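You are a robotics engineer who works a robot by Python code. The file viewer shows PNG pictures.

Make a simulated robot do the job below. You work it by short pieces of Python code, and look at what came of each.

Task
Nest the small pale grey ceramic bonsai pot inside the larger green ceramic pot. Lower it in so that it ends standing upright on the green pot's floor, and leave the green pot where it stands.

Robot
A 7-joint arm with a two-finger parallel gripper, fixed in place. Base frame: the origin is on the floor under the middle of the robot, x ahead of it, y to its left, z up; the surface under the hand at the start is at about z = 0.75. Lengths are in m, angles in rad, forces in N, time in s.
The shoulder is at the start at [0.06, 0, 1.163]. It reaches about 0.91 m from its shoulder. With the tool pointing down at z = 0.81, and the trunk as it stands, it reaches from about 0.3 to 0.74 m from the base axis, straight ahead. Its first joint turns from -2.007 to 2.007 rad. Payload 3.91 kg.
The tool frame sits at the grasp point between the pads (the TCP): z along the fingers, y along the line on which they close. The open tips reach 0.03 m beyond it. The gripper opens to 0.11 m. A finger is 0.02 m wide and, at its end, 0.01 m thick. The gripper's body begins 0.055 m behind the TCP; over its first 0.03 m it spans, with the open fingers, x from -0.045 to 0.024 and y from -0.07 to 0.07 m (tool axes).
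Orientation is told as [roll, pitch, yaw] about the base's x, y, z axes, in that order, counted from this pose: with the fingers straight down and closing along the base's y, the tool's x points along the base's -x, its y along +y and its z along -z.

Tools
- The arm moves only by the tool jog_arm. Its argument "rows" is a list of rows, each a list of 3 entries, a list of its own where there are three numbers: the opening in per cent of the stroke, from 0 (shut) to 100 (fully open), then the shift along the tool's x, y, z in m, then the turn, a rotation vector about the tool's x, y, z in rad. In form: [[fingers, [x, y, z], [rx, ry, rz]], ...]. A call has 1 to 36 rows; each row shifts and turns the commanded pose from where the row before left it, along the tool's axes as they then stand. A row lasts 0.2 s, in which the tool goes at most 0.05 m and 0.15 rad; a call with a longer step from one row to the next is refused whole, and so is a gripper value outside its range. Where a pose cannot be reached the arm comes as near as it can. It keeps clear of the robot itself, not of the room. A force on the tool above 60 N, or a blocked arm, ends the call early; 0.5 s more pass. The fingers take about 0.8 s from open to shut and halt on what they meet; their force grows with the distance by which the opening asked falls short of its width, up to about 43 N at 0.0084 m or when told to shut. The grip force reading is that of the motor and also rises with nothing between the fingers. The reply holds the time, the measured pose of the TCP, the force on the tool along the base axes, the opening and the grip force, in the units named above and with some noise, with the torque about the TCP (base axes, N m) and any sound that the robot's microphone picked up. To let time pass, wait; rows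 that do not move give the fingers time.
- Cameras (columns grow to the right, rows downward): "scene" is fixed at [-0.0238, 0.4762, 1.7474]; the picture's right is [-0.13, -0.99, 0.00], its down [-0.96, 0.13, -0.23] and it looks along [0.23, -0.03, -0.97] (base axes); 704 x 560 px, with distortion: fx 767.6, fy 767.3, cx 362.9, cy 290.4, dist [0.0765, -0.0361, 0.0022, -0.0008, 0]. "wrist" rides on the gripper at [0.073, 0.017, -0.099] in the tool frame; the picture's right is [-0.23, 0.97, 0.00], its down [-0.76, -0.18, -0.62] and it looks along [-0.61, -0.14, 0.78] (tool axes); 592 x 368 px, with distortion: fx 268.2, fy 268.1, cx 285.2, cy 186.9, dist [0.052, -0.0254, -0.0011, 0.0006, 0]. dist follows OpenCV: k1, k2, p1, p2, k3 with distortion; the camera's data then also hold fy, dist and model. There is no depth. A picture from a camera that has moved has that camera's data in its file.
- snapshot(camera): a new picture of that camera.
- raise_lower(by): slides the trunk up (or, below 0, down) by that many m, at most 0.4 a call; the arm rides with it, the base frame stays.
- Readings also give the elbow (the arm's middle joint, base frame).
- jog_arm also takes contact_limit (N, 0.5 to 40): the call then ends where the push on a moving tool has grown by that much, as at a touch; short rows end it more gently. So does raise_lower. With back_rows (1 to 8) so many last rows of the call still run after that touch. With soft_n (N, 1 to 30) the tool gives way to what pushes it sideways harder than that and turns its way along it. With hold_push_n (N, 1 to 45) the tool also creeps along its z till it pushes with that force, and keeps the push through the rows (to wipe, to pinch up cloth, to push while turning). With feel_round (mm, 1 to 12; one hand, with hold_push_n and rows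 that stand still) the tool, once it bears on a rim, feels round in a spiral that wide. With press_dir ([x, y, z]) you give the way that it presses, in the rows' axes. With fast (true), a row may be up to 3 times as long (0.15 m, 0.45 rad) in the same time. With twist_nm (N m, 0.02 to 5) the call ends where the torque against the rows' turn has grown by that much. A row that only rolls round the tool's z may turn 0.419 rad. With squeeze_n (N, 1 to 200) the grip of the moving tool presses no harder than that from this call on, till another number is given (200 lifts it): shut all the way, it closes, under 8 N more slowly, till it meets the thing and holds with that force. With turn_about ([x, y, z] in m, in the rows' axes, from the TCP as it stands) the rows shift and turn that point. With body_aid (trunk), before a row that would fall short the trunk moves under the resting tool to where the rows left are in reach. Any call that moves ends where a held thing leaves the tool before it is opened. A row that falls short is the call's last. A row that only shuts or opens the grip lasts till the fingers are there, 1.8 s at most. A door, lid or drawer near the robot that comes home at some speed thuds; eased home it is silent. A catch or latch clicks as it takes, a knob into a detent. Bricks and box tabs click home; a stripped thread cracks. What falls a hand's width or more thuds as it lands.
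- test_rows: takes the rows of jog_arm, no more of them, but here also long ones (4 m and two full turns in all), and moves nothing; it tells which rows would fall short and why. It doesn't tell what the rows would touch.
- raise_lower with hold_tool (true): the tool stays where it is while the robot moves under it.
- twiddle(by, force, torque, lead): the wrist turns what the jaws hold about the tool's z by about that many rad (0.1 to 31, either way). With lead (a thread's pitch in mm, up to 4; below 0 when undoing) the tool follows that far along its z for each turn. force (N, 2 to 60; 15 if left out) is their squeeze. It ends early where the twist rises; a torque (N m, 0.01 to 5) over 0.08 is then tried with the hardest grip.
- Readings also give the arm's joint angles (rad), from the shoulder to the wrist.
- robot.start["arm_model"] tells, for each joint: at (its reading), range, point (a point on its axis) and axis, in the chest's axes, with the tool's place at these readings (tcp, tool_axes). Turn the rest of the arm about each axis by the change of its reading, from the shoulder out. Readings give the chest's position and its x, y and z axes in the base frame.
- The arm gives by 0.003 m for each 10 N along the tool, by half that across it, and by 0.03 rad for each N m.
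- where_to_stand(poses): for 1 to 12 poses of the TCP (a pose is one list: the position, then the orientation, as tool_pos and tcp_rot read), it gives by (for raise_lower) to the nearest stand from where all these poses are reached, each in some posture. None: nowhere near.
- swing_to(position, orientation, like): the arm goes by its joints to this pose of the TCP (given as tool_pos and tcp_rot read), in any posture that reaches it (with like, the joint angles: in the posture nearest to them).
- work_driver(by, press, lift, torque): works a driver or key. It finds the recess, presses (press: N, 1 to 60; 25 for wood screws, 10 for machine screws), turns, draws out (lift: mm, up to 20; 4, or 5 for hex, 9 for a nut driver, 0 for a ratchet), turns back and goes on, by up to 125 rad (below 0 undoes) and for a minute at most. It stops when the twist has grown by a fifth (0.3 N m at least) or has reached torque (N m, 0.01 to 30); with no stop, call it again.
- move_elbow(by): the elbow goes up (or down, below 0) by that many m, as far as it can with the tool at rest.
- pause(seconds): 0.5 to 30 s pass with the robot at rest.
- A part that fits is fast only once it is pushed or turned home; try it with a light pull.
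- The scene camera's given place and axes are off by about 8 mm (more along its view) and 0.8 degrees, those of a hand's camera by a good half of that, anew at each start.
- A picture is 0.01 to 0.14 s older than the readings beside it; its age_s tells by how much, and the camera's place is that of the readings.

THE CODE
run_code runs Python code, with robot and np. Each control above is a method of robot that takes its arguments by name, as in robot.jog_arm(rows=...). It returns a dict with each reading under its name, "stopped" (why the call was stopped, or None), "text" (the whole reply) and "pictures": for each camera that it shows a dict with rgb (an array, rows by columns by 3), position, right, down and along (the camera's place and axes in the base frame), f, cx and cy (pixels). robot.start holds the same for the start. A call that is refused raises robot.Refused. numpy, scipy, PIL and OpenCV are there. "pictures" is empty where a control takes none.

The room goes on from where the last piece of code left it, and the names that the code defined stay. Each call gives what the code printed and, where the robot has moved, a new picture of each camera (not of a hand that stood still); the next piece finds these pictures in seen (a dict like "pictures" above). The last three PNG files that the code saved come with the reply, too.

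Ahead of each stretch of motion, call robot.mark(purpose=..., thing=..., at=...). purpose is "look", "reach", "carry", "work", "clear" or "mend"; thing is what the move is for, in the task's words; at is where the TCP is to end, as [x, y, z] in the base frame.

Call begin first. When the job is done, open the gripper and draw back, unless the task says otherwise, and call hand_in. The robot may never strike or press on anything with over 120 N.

Request:
begin()

```text
The code runs in /workdir/runs/start0.
time: 0.0
tool_pos: [-0.0829, 0.4635, 1.0744]
tcp_rot: [-0.001, -0.001, 0.001]
wrist_force: [0.0, -0.7, 0.1]
ft_torque: [0.01, 0.02, -0.02]
width: 0.1102
grasp_force: 0.1
joint angles: [-1.726, 0.565, 0.202, 1.794, -0.152, 0.798, 2.004]
elbow: [0.0164, 0.2363, 1.4718]
trunk travel left (down, up): [-0.748, 0.242]
chest position: [0.0007, -0.0002, 1.1614]
chest axes: [[1.0, -0.0004, 0.0], [0.0004, 1.0, -0.0001], [0.0, 0.0001, 1.0]]
at 0 s; pictures: scene, wrist
```

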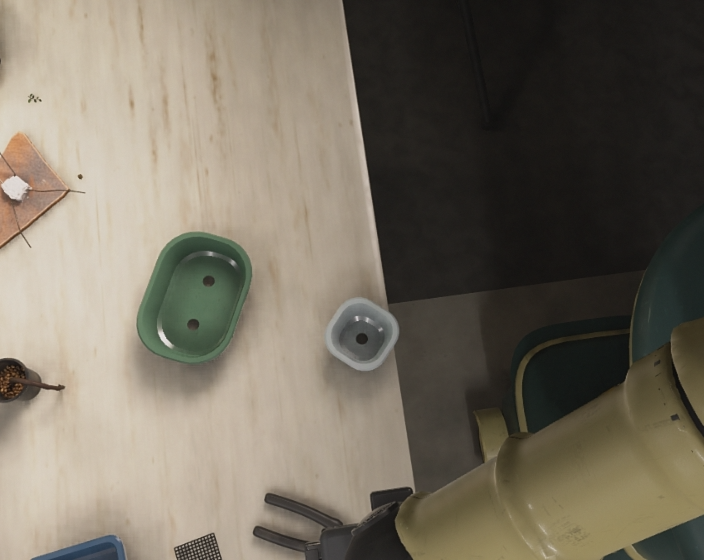

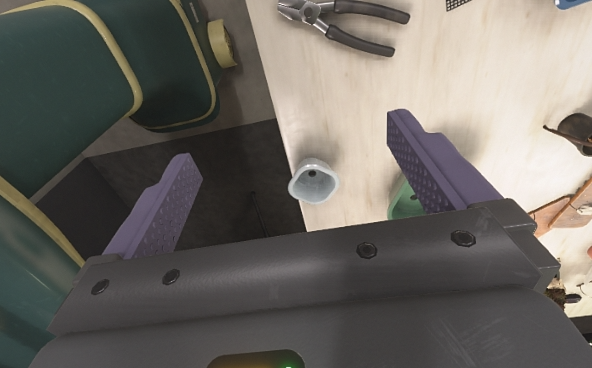

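```python
import cv2, numpy as np
from PIL import Image
S=robot.start
print(S.keys())
for k,v in S['pictures'].items():
    print(k,{a:(b if a!='rgb' else b.shape) for a,b in v.items()})
print(S['arm_model'])
sc=S['pictures']['scene']; wr=S['pictures']['wrist']
def crop(p,x0,y0,x1,y1,s,name):
    im=Image.fromarray(p['rgb']).crop((x0,y0,x1,y1)).resize(((x1-x0)*s,(y1-y0)*s),Image.BICUBIC); im.save(name)
crop(sc,312,284,412,384,9,'a.png')
crop(sc,120,220,270,380,6,'b.png')
crop(wr,274,140,354,220,10,'c.png')
```

```text
dict_keys(['stopped', 'text', 'time', 'tool_pos', 'tcp_rot', 'wrist_force', 'ft_torque', 'width', 'grasp_force', 'joint angles', 'elbow', 'trunk travel left (down, up)', 'chest position', 'chest axes', 'pictures', 'arm_model'])
scene {'position': array([-0.0238,  0.4762,  1.7474]), 'right': array([-0.1289, -0.9917,  0.    ]), 'down': array([-0.9644,  0.1253, -0.233 ]), 'along': array([ 0.2311, -0.03  , -0.9725]), 'f': 767.6, 'cx': 362.9, 'cy': 290.4, 'fy': 767.3, 'dist': array([ 0.0765, -0.0361,  0.0022, -0.0008,  0.    ]), 'model': 'radial', 'age_s': 0.03, 'rgb': (560, 704, 3)}
wrist {'position': array([-0.1563,  0.4807,  1.1734]), 'right': array([ 0.227 ,  0.9739, -0.0012]), 'down': array([ 0.7618, -0.1768,  0.6233]), 'along': array([ 0.6068, -0.1424, -0.782 ]), 'f': 268.2, 'cx': 285.2, 'cy': 186.9, 'fy': 268.1, 'dist': array([ 0.052 , -0.0254, -0.0011,  0.0006,  0.    ]), 'model': 'radial', 'age_s': 0.044, 'rgb': (368, 592, 3)}
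{'at': [-1.72631, 0.56601, 0.20211, 1.7935, -0.15149, 0.79727, 2.00416], 'range': [[-1.95477, 1.95477], [-0.31416, 2.70526], [-2.56563, 2.56563], [0.03491, 2.56563], [-2.86234, 2.86234], [-2.00713, 2.00713], [-3.00197, 3.00197]], 'point': [[0.0599, -0.0002, -0.0998], [0.0599, -0.0002, 0.0002], [0.0503, 0.0616, 0.0986], [0.0154, 0.2351, 0.3084], [-0.0202, 0.3257, 0.2653], [-0.0838, 0.4633, 0.1173], [-0.0838, 0.4633, 0.0473]], 'axis': [[0.0, 0.0001, -1.0], [-0.9879, -0.1549, -0.0001], [-0.0831, 0.5297, 0.8441], [-0.9416, -0.3192, 0.1076], [-0.3, 0.6495, -0.6987], [-0.9077, -0.4197, -0.0003], [0.0003, 0.0002, -1.0]], 'slides': [False, False, False, False, False, False, False], 'tcp': [-0.0837, 0.4633, -0.0877], 'tool_axes': [[-1.0, 0.0003, -0.0003], [0.0003, 1.0, 0.0002], [0.0003, 0.0002, -1.0]]}
at 0 s; pictures: a.png, b.png, c.png
```

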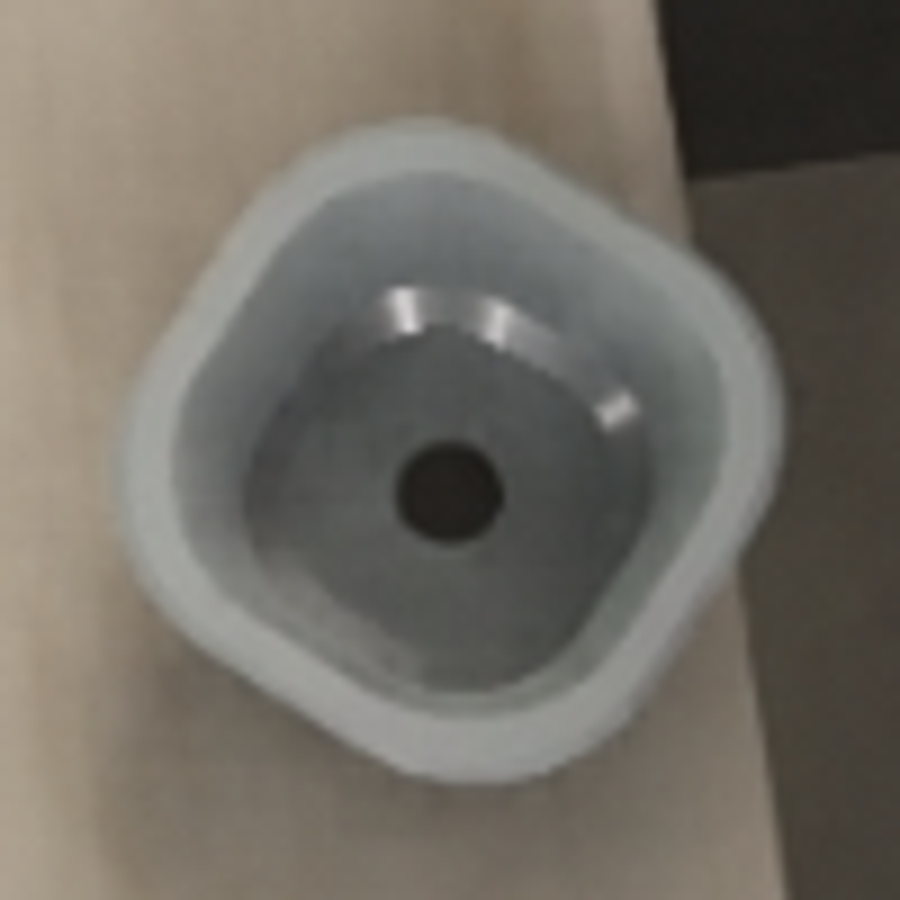

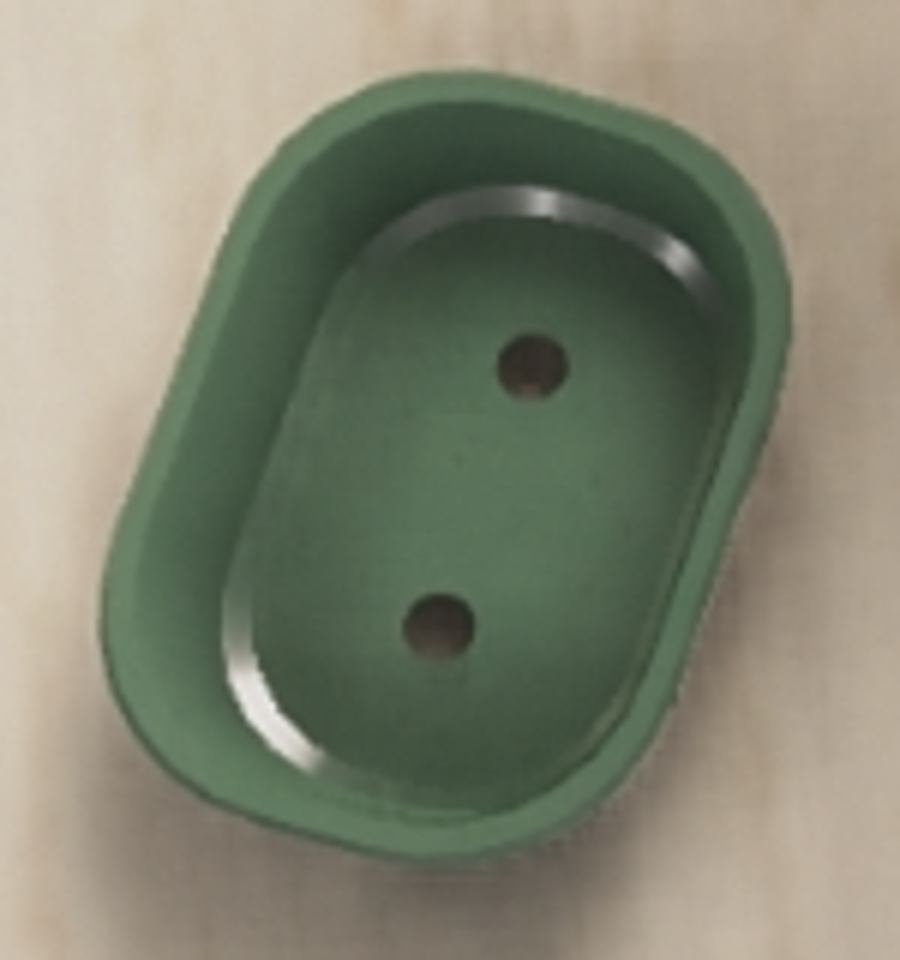

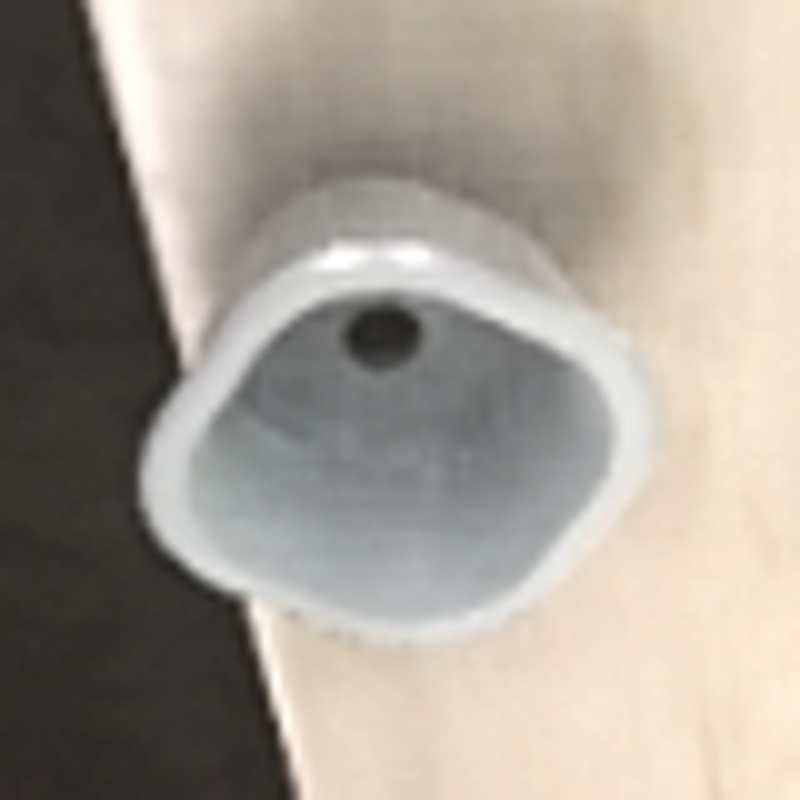

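```python
from scipy.spatial.transform import Rotation as Rot
from scipy.optimize import least_squares
def KD(p): return np.array([[p['f'],0,p['cx']],[0,p['fy'],p['cy']],[0,0,1]]),np.array(p['dist'],float)
def RC(p): return np.array([p['right'],p['down'],p['along']]).T
def ray(p,uv):
    K,D=KD(p); n=cv2.undistortPoints(np.array(uv,float).reshape(-1,1,2),K,D).reshape(-1,2)
    d=np.c_[n,np.ones(len(n))]@RC(p).T
    return d/np.linalg.norm(d,axis=1)[:,None]
def onz(p,uv,z):
    d=ray(p,uv); o=np.array(p['position']); return o+d*((z-o[2])/d[:,2])[:,None]
def proj(p,X):
    K,D=KD(p); Xc=(np.array(X,float).reshape(-1,3)-p['position'])@RC(p)
    return cv2.projectPoints(Xc,np.zeros(3),np.zeros(3),K,D)[0].reshape(-1,2)
def tri(obs):
    A=np.zeros((3,3));b=np.zeros(3);L=[]
    for p,uv in obs:
        d=ray(p,[uv])[0];M=np.eye(3)-np.outer(d,d);A+=M;b+=M@p['position'];L.append((M,p['position']))
    X=np.linalg.solve(A,b); return X,[round(np.linalg.norm(M@(X-o)),4) for M,o in L]
np.set_printoptions(precision=4,suppress=True)
A=lambda u,v:(312+u/9-.5,284+v/9-.5)
B=lambda u,v:(120+u/6-.5,220+v/6-.5)
C=lambda u,v:(274+u/10-.5,140+v/10-.5)
print('hole',tri([(sc,A(449,492)),(wr,C(383,335))]))
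print('rim centre',tri([(sc,A(450,446)),(wr,C(402,455))]))
print('inner far',tri([(sc,A(440,172)),(wr,C(415,620))]))
print('inner near',tri([(sc,A(470,718)),(wr,C(385,292))]))
outer=[(420,117),(500,137),(620,213),(720,265),(785,400),(765,510),(690,630),(620,720),(480,785),(400,770),(280,700),(160,600),(116,470),(135,380),(205,275),(290,165)]
for z in (0.80,0.82,0.84):
    P=onz(sc,[A(*o) for o in outer],z); print(z,P.mean(0),np.linalg.norm(P-P.mean(0),axis=1))
go=[(460,68),(660,115),(760,200),(793,310),(745,510),(670,720),(580,825),(440,862),(230,810),(130,720),(100,620),(170,390),(245,190),(340,100)]
print(onz(sc,[B(*o) for o in go],0.81))
print(onz(sc,[B(533,367),B(438,628)],0.765))
crop(wr,370,160,450,240,10,'a.png')
crop(wr,230,0,480,100,4,'b.png')
crop(sc,150,460,430,560,4,'c.png')
```

```text
hole (array([0.1493, 0.4587, 0.7514]), [np.float64(0.003), np.float64(0.003)])
rim centre (array([0.1492, 0.4589, 0.7891]), [np.float64(0.0034), np.float64(0.0034)])
inner far (array([0.1882, 0.4551, 0.7905]), [np.float64(0.0032), np.float64(0.0032)])
inner near (array([0.1102, 0.4616, 0.7931]), [np.float64(0.0038), np.float64(0.0038)])
0.8 [0.1474 0.4559 0.8   ] [0.0469 0.0444 0.0407 0.0457 0.0472 0.0448 0.0423 0.0452 0.0477 0.0459
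 0.0427 0.0456 0.0464 0.0447 0.0418 0.0457]
0.82 [0.1438 0.4563 0.82  ] [0.0459 0.0435 0.0398 0.0447 0.0462 0.0439 0.0414 0.0442 0.0467 0.045
 0.0418 0.0446 0.0454 0.0438 0.0409 0.0447]
0.84 [0.1401 0.4567 0.84  ] [0.0449 0.0425 0.039  0.0437 0.0452 0.0429 0.0405 0.0433 0.0457 0.044
 0.0409 0.0436 0.0445 0.0428 0.04   0.0437]
[[0.3039 0.6479 0.81  ]
 [0.2881 0.6069 0.81  ]
 [0.2667 0.5877 0.81  ]
 [0.2418 0.5832 0.81  ]
 [0.2002 0.5971 0.81  ]
 [0.1582 0.6164 0.81  ]
 [0.139  0.6364 0.81  ]
 [0.1352 0.6651 0.81  ]
 [0.1515 0.7064 0.81  ]
 [0.1727 0.7253 0.81  ]
 [0.1944 0.7301 0.81  ]
 [0.2413 0.7129 0.81  ]
 [0.2827 0.6946 0.81  ]
 [0.3    0.6735 0.81  ]]
[[0.249  0.6458 0.765 ]
 [0.1936 0.6708 0.765 ]]
at 0 s; pictures: a.png, b.png, c.png
```

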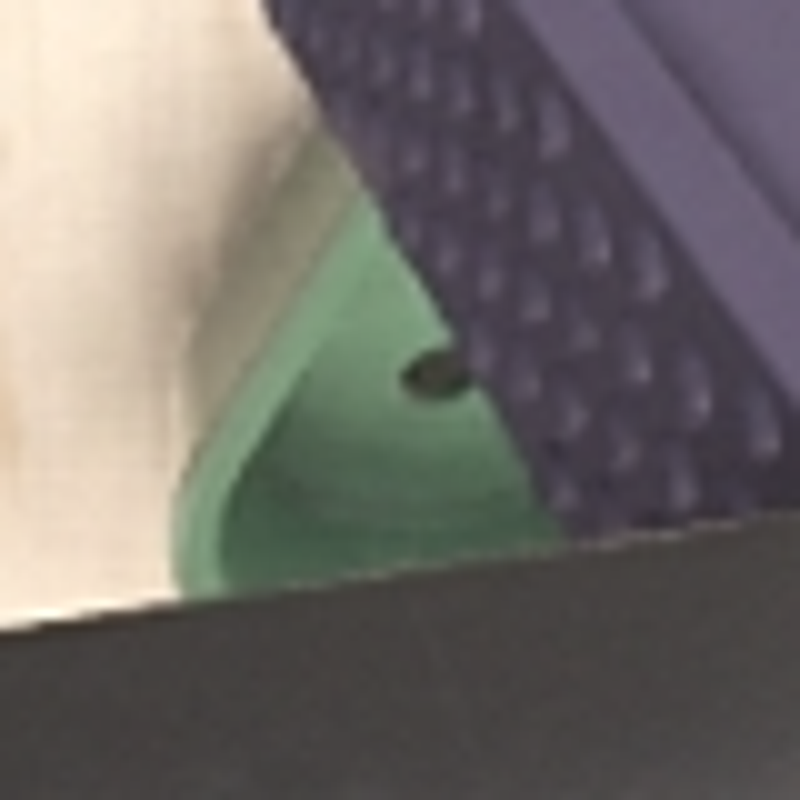

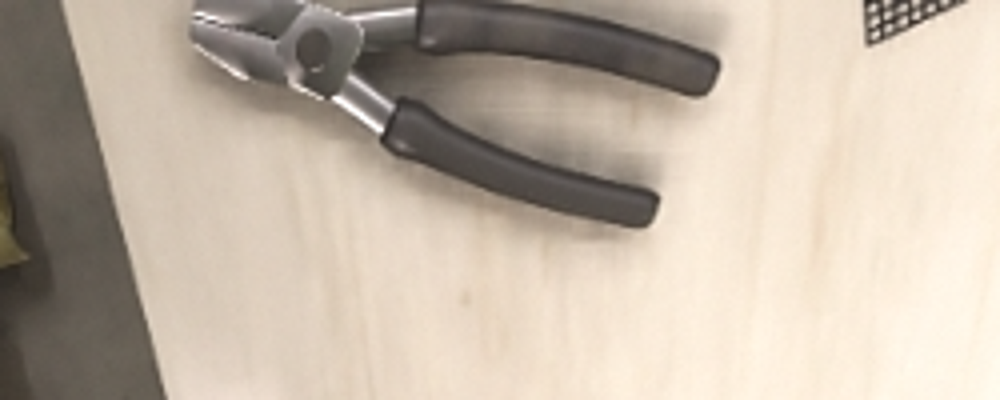

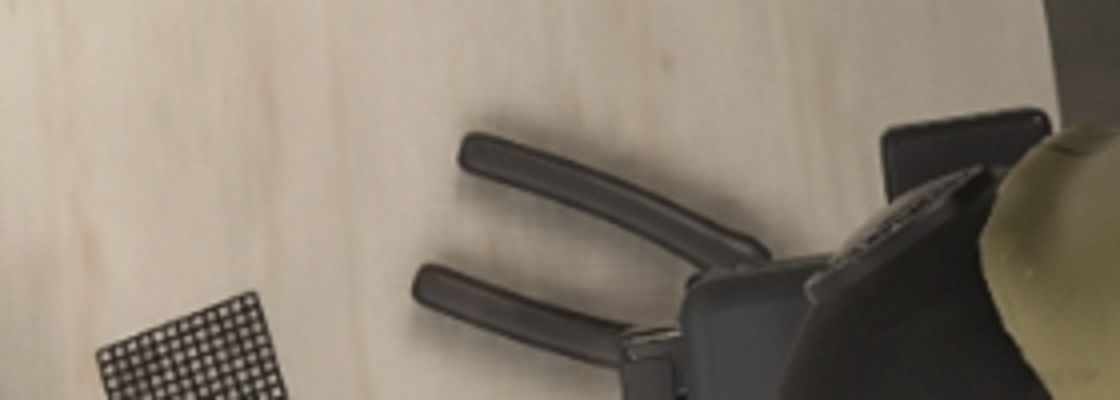

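```python
Wb=lambda u,v:(230+u/4-.5,v/4-.5); Sc=lambda u,v:(150+u/4-.5,460+v/4-.5)
print('mesh',tri([(sc,Sc(255,291)),(wr,Wb(868,47))]))
print('spot',tri([(sc,Sc(668,63)),(wr,Wb(465,298))]))
print('h1',tri([(sc,Sc(462,152)),(wr,Wb(656,208))]))
print('h2',tri([(sc,Sc(417,284)),(wr,Wb(716,77))]))
print('ghole',tri([(sc,B(533,367)),(wr,(370+44.2-.5,160+37.3-.5))]))
R0=np.diag([-1.,1,-1])
def Rt(rpy): return Rot.from_euler('xyz',rpy).as_matrix()@R0
def rows_from(p0,Rm0,poses):
    rows=[];p=np.array(p0,float);Rm=Rm0
    for f,q,Rq in poses:
        rows.append([float(f),(Rm.T@(np.array(q)-p)).tolist(),Rot.from_matrix(Rm.T@Rq).as_rotvec().tolist()]);p=np.array(q,float);Rm=Rq
    return rows
# rim contour of the grey pot by radial edges
from scipy.ndimage import map_coordinates, gaussian_filter
def samp(p,uv):
    im=p['rgb'].astype(float)
    return np.stack([map_coordinates(im[...,c],[uv[:,1],uv[:,0]],order=1) for c in range(3)],1)
def ortho(p,c,z,half,name,n=900):
    g=np.linspace(-half,half,n);X,Y=np.meshgrid(g,-g)
    uv=proj(p,np.c_[X.ravel()+c[0],Y.ravel()+c[1],np.full(n*n,z)]).astype(np.float32).reshape(n,n,2)
    im=cv2.remap(p['rgb'],uv[...,0],uv[...,1],cv2.INTER_CUBIC)
    for k in np.arange(-half,half+1e-6,0.01):
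        i=int((k+half)/(2*half)*(n-1)); cv2.line(im,(i,n//2-5),(i,n//2+5),(255,0,0),1); cv2.line(im,(n//2-5,i),(n//2+5,i),(255,0,0),1)
    Image.fromarray(im).save(name); return im
ortho(sc,(0.149,0.457),0.795,0.06,'a.png'); ortho(sc,(0.22,0.657),0.805,0.1,'b.png')
p0=np.array(S['tool_pos']);r0=np.array(S['tcp_rot'])
print(robot.where_to_stand(poses=[[0.149,0.459,0.9,0,0,0.82],[0.149,0.459,0.8,0,0,0.82],[0.22,0.657,0.9,0,0,1.17],[0.22,0.657,0.81,0,0,1.17]])['text'])
poses=[(100,[0.149,0.459,0.89],Rt([0,0,0.82])),(100,[0.149,0.459,0.80],Rt([0,0,0.82])),(100,[0.149,0.459,0.89],Rt([0,0,0.82])),(100,[0.22,0.657,0.89],Rt([0,0,1.17])),(100,[0.22,0.657,0.81],Rt([0,0,1.17]))]
print(robot.test_rows(rows=rows_from(p0,Rt(r0),poses))['text'])
```

```text
mesh (array([-0.067 ,  0.6657,  0.7658]), [np.float64(0.0022), np.float64(0.0022)])
spot (array([-0.017 ,  0.5375,  0.7499]), [np.float64(0.0036), np.float64(0.0036)])
h1 (array([-0.0356,  0.6013,  0.7662]), [np.float64(0.0033), np.float64(0.0033)])
h2 (array([-0.0715,  0.6166,  0.774 ]), [np.float64(0.0028), np.float64(0.0028)])
ghole (array([0.2503, 0.6493, 0.758 ]), [np.float64(0.0024), np.float64(0.0024)])
by: None
every row is in reach
at 0 s; pictures: scene, wrist, a.png, b.png
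```

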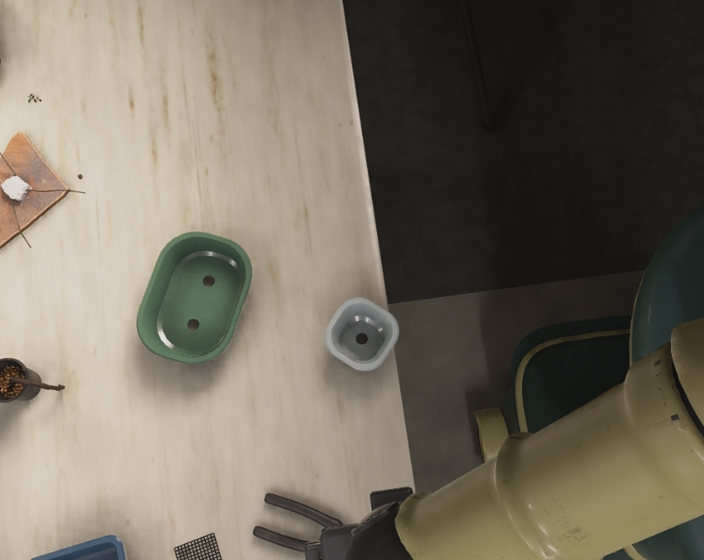

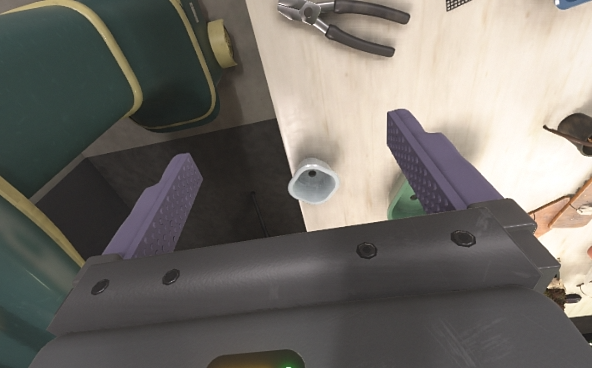

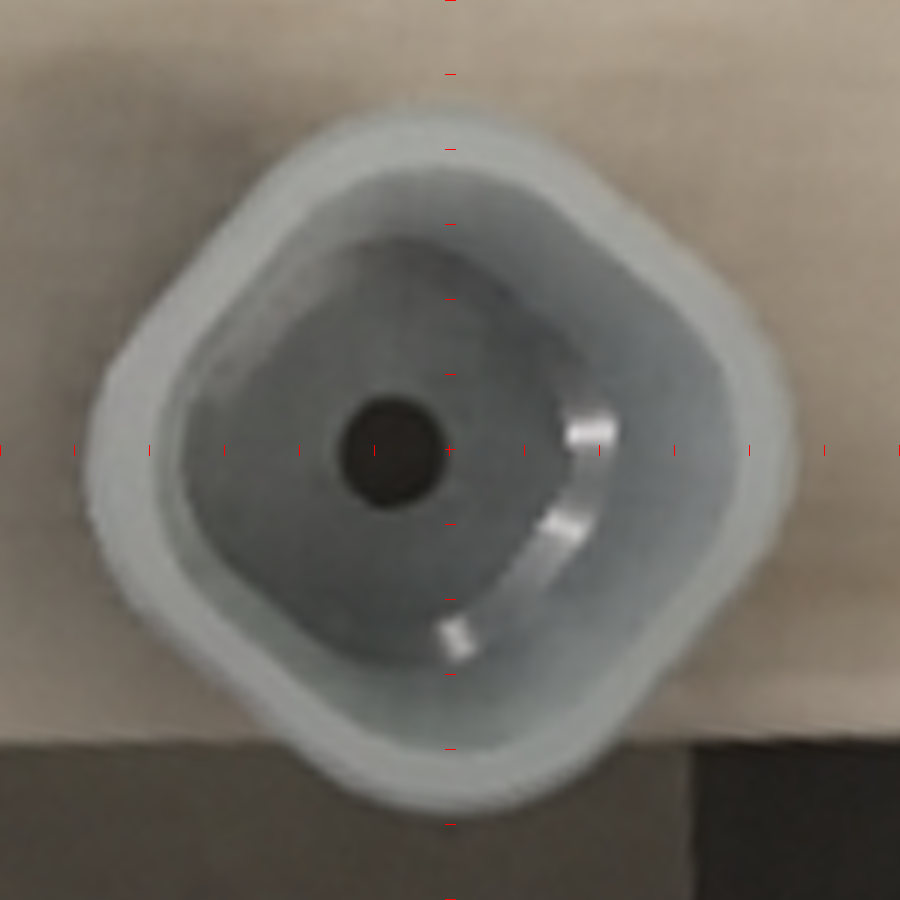

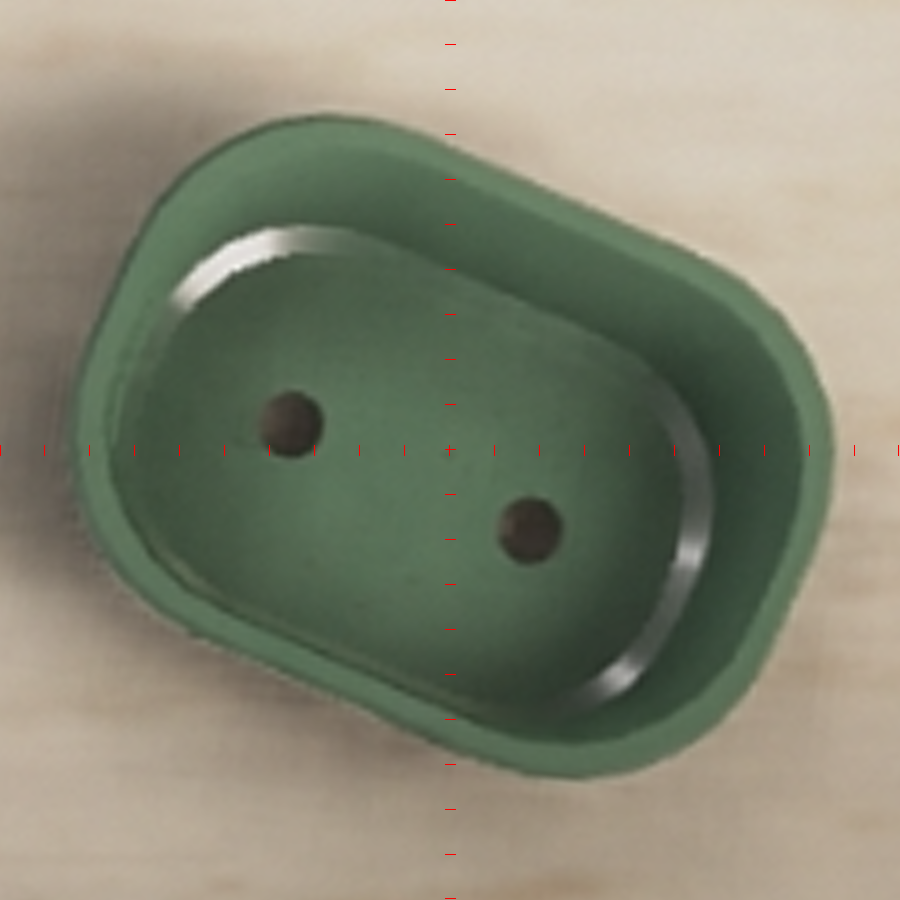

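```python
def ease(t): return t*t*(3-2*t)
def bez(P,t):
    P=[np.array(p,float) for p in P]
    while len(P)>1: P=[(1-t)*a+t*b for a,b in zip(P[:-1],P[1:])]
    return P[0]
tgt=np.array([0.149,0.460,0.875]); yaw=0.82
N=14
poses=[]
for i in range(1,N+1):
    s=ease(i/N)
    poses.append((100,bez([p0,[0.13,0.46,0.98],tgt],s),Rt(r0*(1-s)+s*np.array([0,0,yaw]))))
rows=rows_from(p0,Rt(r0),poses)
print(max(np.linalg.norm(r[1]) for r in rows), robot.test_rows(rows=rows)['text'])
robot.mark(purpose='reach',thing='small pale grey bonsai pot',at=tgt.tolist())
r=robot.jog_arm(rows=rows); print(r['text'])
cmd_p,cmd_R=tgt.copy(),Rt([0,0,yaw])
```

```text
0.03597327897549967 every row is in reach
time: 3.5
tool_pos: [0.1475, 0.4605, 0.8761]
tcp_rot: [0.001, -0.001, 0.814]
wrist_force: [0.4, -0.6, -0.9]
ft_torque: [0.0, -0.03, -0.02]
width: 0.1102
grasp_force: 0.2
joint angles: [-1.213, 0.946, 0.229, 1.89, -0.541, 0.365, 1.044]
elbow: [0.1682, 0.3167, 1.3627]
joints allow a turn about the tool's z of: [3.316, -4.538]
trunk travel left (down, up): [-0.748, 0.242]
chest position: [0.0007, -0.0001, 1.1614]
chest axes: [[1.0, 0.0005, 0.0], [-0.0005, 1.0, -0.0002], [0.0, 0.0002, 1.0]]
at 3 s; pictures: scene, wrist
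```

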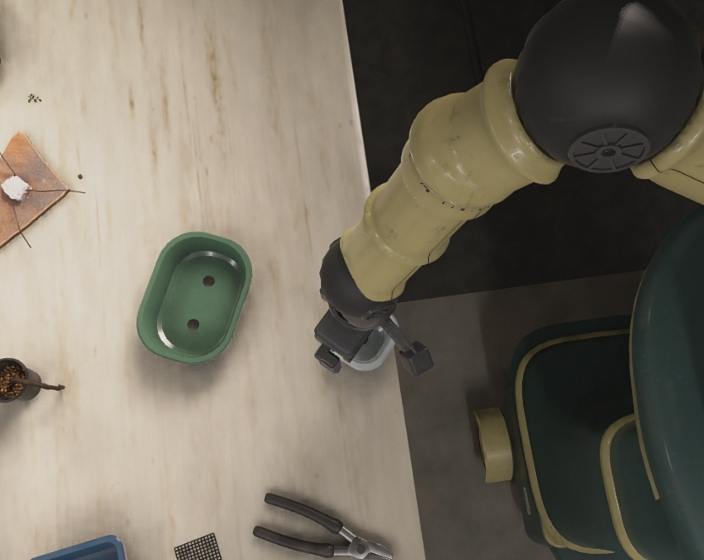

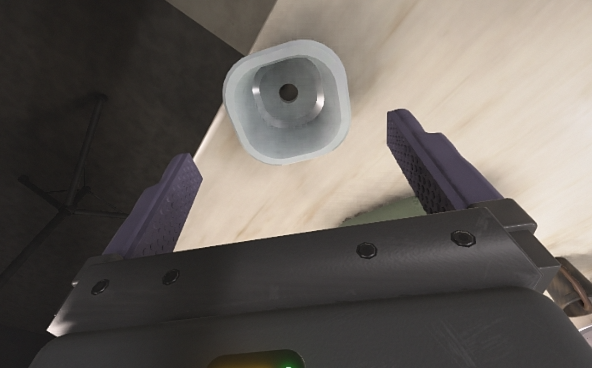

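```python
w1=seen['wrist']; s1=seen['scene']
print({a:b for a,b in w1.items() if a!='rgb'})
crop(w1,210,25,370,180,6,'a.png')
ortho(w1,(0.149,0.460),0.795,0.06,'b.png')
ortho(wr,(0.149,0.460),0.795,0.06,'c.png')
print(tri([(w1,(288.3,92.4)),(wr,C(383,335))]))
print(tri([(w1,(288.3,92.4)),(wr,C(383,335)),(sc,A(449,492))]))
p1=np.array(r['tool_pos']);R1=Rt(r['tcp_rot'])
print(proj(w1,[p1+R1@np.array([sx*0.01,sy*0.055,0.03]) for sy in(-1,1) for sx in (-1,1)]))
```

```text
{'position': array([0.0852, 0.4175, 0.9743]), 'right': array([-0.5555,  0.8315,  0.0004]), 'down': array([0.6491, 0.4334, 0.6251]), 'along': array([ 0.5197,  0.3476, -0.7805]), 'f': 268.2, 'cx': 285.2, 'cy': 186.9, 'fy': 268.1, 'dist': array([ 0.052 , -0.0254, -0.0011,  0.0006,  0.    ]), 'model': 'radial', 'age_s': 0.035}
(array([0.148 , 0.4623, 0.7538]), [np.float64(0.0006), np.float64(0.0006)])
(array([0.1475, 0.46  , 0.7559]), [np.float64(0.0024), np.float64(0.0022), np.float64(0.0042)])
[[201.2253 180.3947]
 [186.046  152.238 ]
 [391.0133 144.1859]
 [391.9083 109.2346]]
at 3 s; pictures: a.png, b.png, c.png
```

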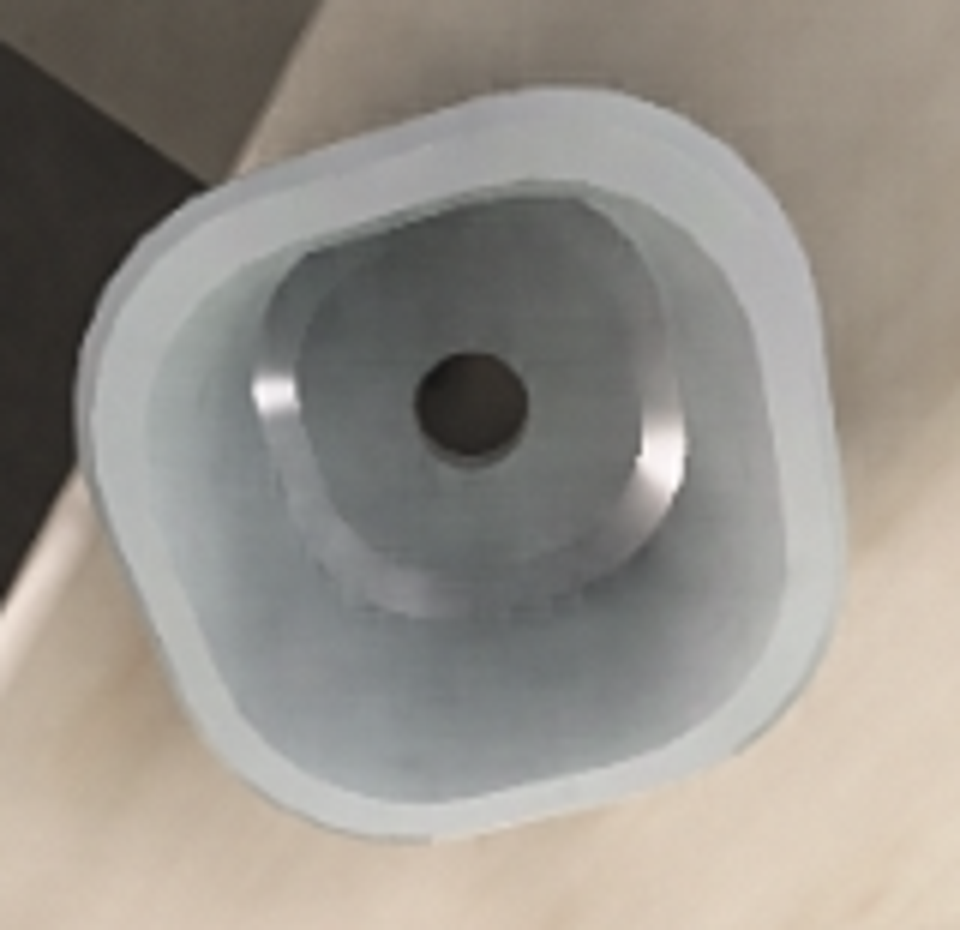

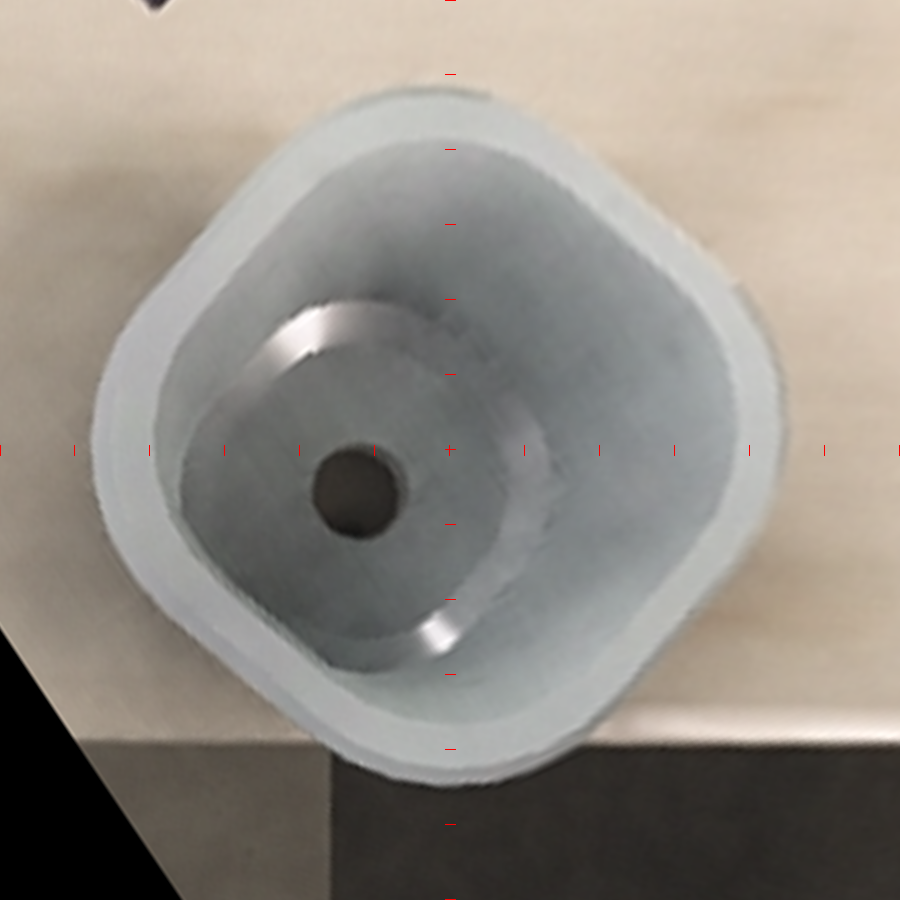

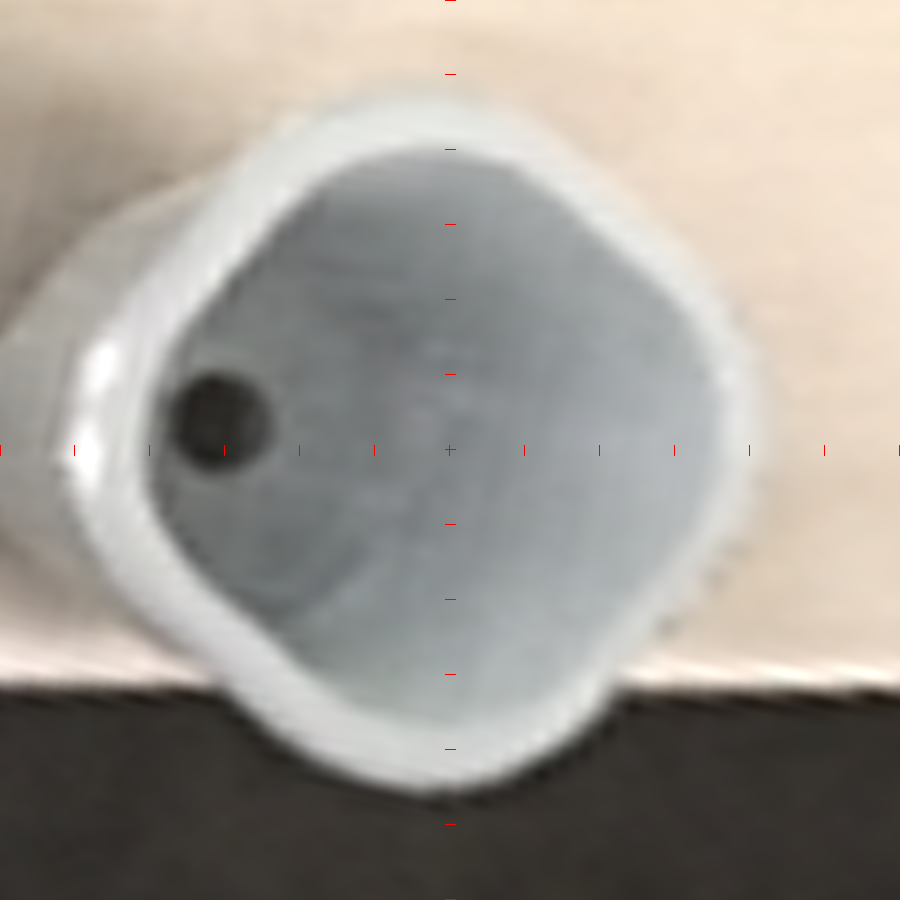

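```python
def go(ctrl,yaw0,yaw1,N,f0,f1=None,**kw):
    global cmd_p,cmd_R
    f1=f0 if f1 is None else f1
    poses=[]
    for i in range(1,N+1):
        s=ease(i/N); poses.append((f0+(f1-f0)*s,bez([cmd_p]+ctrl,s),Rt([0,0,yaw0+(yaw1-yaw0)*s])))
    r=robot.jog_arm(rows=rows_from(cmd_p,cmd_R,poses),**kw)
    cmd_p,cmd_R=np.array(poses[-1][1]),poses[-1][2]
    print(r['text']); return r
g=np.array([0.149,0.462,0.799])
robot.mark(purpose='reach',thing='small pale grey bonsai pot',at=g.tolist())
r=go([g],yaw,yaw,6,100)
w2=r['pictures'].get('wrist')
F0=np.array(r['wrist_force'])
if r['stopped'] is None and np.linalg.norm(F0)<4:
    r=robot.jog_arm(rows=[[0,[0,0,0],[0,0,0]]],squeeze_n=18); print(r['text'])
```

```text
time: 5.1
tool_pos: [0.1479, 0.4614, 0.7999]
tcp_rot: [0.002, 0.001, 0.814]
wrist_force: [0.4, 0.9, 0.2]
ft_torque: [0.04, 0.0, 0.0]
width: 0.1102
grasp_force: 0.2
joint angles: [-1.271, 1.121, 0.148, 1.806, -0.557, 0.255, 1.061]
elbow: [0.1625, 0.3511, 1.296]
joints allow a turn about the tool's z of: [3.491, -4.538]
trunk travel left (down, up): [-0.748, 0.242]
chest position: [0.0008, -0.0002, 1.1614]
chest axes: [[1.0, 0.0002, -0.0001], [-0.0002, 1.0, -0.0001], [0.0001, 0.0001, 1.0]]
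time: 7.0
tool_pos: [0.1481, 0.4612, 0.8002]
tcp_rot: [-0.002, -0.002, 0.818]
wrist_force: [0.6, 0.3, 2.3]
mean force: [-0.03, -0.02, 0.24]
ft_torque: [-0.04, -0.02, 0.03]
width: 0.0813
grasp_force: 16.5
joint angles: [-1.271, 1.119, 0.148, 1.808, -0.557, 0.255, 1.059]
elbow: [0.1634, 0.3514, 1.2991]
joints allow a turn about the tool's z of: [3.491, -4.538]
trunk travel left (down, up): [-0.748, 0.242]
chest position: [0.0009, 0.0, 1.1614]
chest axes: [[1.0, 0.0002, -0.0001], [-0.0002, 1.0, -0.0003], [0.0001, 0.0003, 1.0]]
at 7 s; pictures: scene, wrist
```

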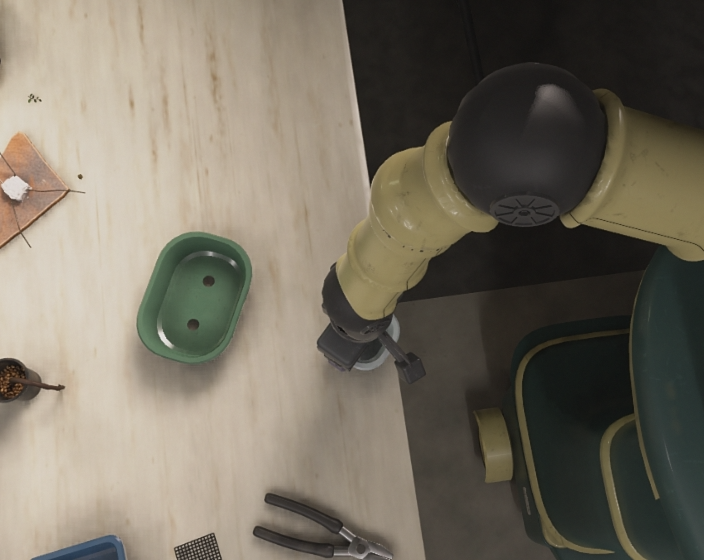

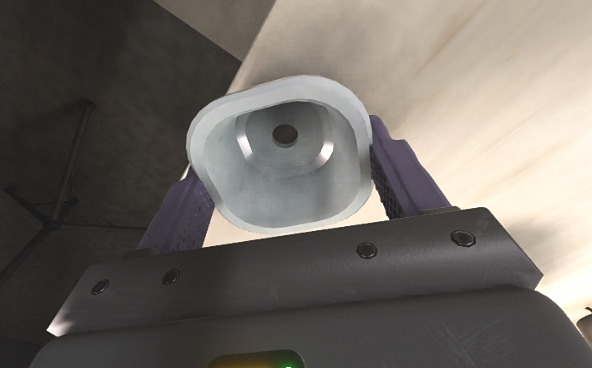

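```python
w3=seen['wrist']; p3=np.array(r['tool_pos'])
h=np.array([0.222,0.664,0.885]); yaw2=1.152
ctrl=[[0.149,0.462,0.93],[0.17,0.52,0.93],h]
print(np.array([bez([cmd_p]+ctrl,ease(i/14)) for i in range(15)]))
robot.mark(purpose='carry',thing='small pale grey bonsai pot',at=h.tolist())
r=go(ctrl,yaw,yaw2,14,0)
```

```text
[[0.149  0.462  0.799 ]
 [0.149  0.462  0.8046]
 [0.1492 0.4625 0.8196]
 [0.1499 0.4645 0.8401]
 [0.1516 0.4691 0.8621]
 [0.1546 0.4775 0.8823]
 [0.1594 0.4907 0.898 ]
 [0.166  0.509  0.908 ]
 [0.1744 0.5322 0.912 ]
 [0.1842 0.5593 0.9108]
 [0.1947 0.5883 0.9058]
 [0.2049 0.6165 0.8989]
 [0.2136 0.6409 0.892 ]
 [0.2197 0.6578 0.8869]
 [0.222  0.664  0.885 ]]
time: 10.2
tool_pos: [0.22, 0.665, 0.8844]
tcp_rot: [0.005, -0.001, 1.147]
wrist_force: [0.8, -0.1, -2.4]
ft_torque: [0.0, 0.01, 0.0]
width: 0.0813
grasp_force: 16.4
joint angles: [-1.196, 1.414, 0.483, 0.67, -0.527, 1.133, 0.37]
elbow: [0.1836, 0.3683, 1.1947]
joints allow a turn about the tool's z of: [2.793, -3.491]
trunk travel left (down, up): [-0.748, 0.242]
chest position: [0.0009, 0.0, 1.1612]
chest axes: [[1.0, 0.0001, -0.0002], [-0.0001, 1.0, -0.0004], [0.0002, 0.0004, 1.0]]
at 10 s; pictures: scene, wrist
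```

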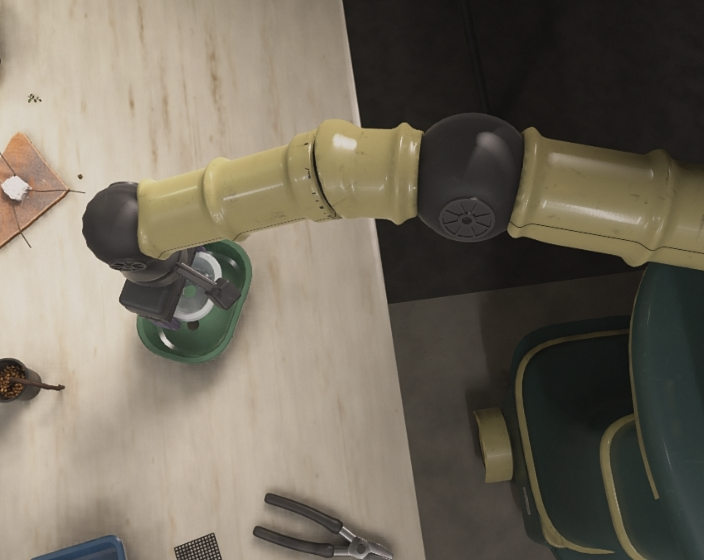

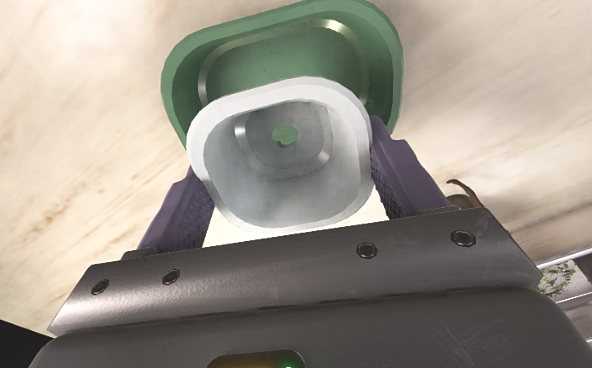

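```python
w4=seen['wrist']; p4=np.array(r['tool_pos'])
def ortho2(p,c,z,half,ang,n=900):
    g=np.linspace(-half,half,n);U,V=np.meshgrid(g,-g);ca,sa=np.cos(ang),np.sin(ang)
    X=ca*U-sa*V;Y=sa*U+ca*V
    uv=proj(p,np.c_[X.ravel()+c[0],Y.ravel()+c[1],np.full(n*n,z)]).astype(np.float32).reshape(n,n,2)
    im=cv2.remap(p['rgb'],uv[...,0],uv[...,1],cv2.INTER_CUBIC)
    for k in np.arange(-half,half+1e-6,0.01):
        i=int((k+half)/(2*half)*(n-1)); cv2.line(im,(i,n//2-5),(i,n//2+5),(255,0,0),1); cv2.line(im,(n//2-5,i),(n//2+5,i),(255,0,0),1)
    return im
a=yaw2-np.pi/2
Image.fromarray(ortho2(w4,(0.221,0.664),0.802,0.1,a)).save('a.png')
Image.fromarray(ortho2(sc,(0.221,0.658),0.802,0.1,a)).save('b.png')
Image.fromarray(ortho2(w4,p4[:2],p4[2]-0.006,0.06,a)).save('c.png')
for z in (0.81,0.80,0.79):
    print(z,robot.test_rows(rows=rows_from(cmd_p,cmd_R,[(0,[0.222,0.664,z],cmd_R)]))['text'])
```

```text
0.81 every row is in reach
0.8 every row is in reach
0.79 every row is in reach
at 10 s; pictures: scene, wrist, a.png, b.png, c.png
```

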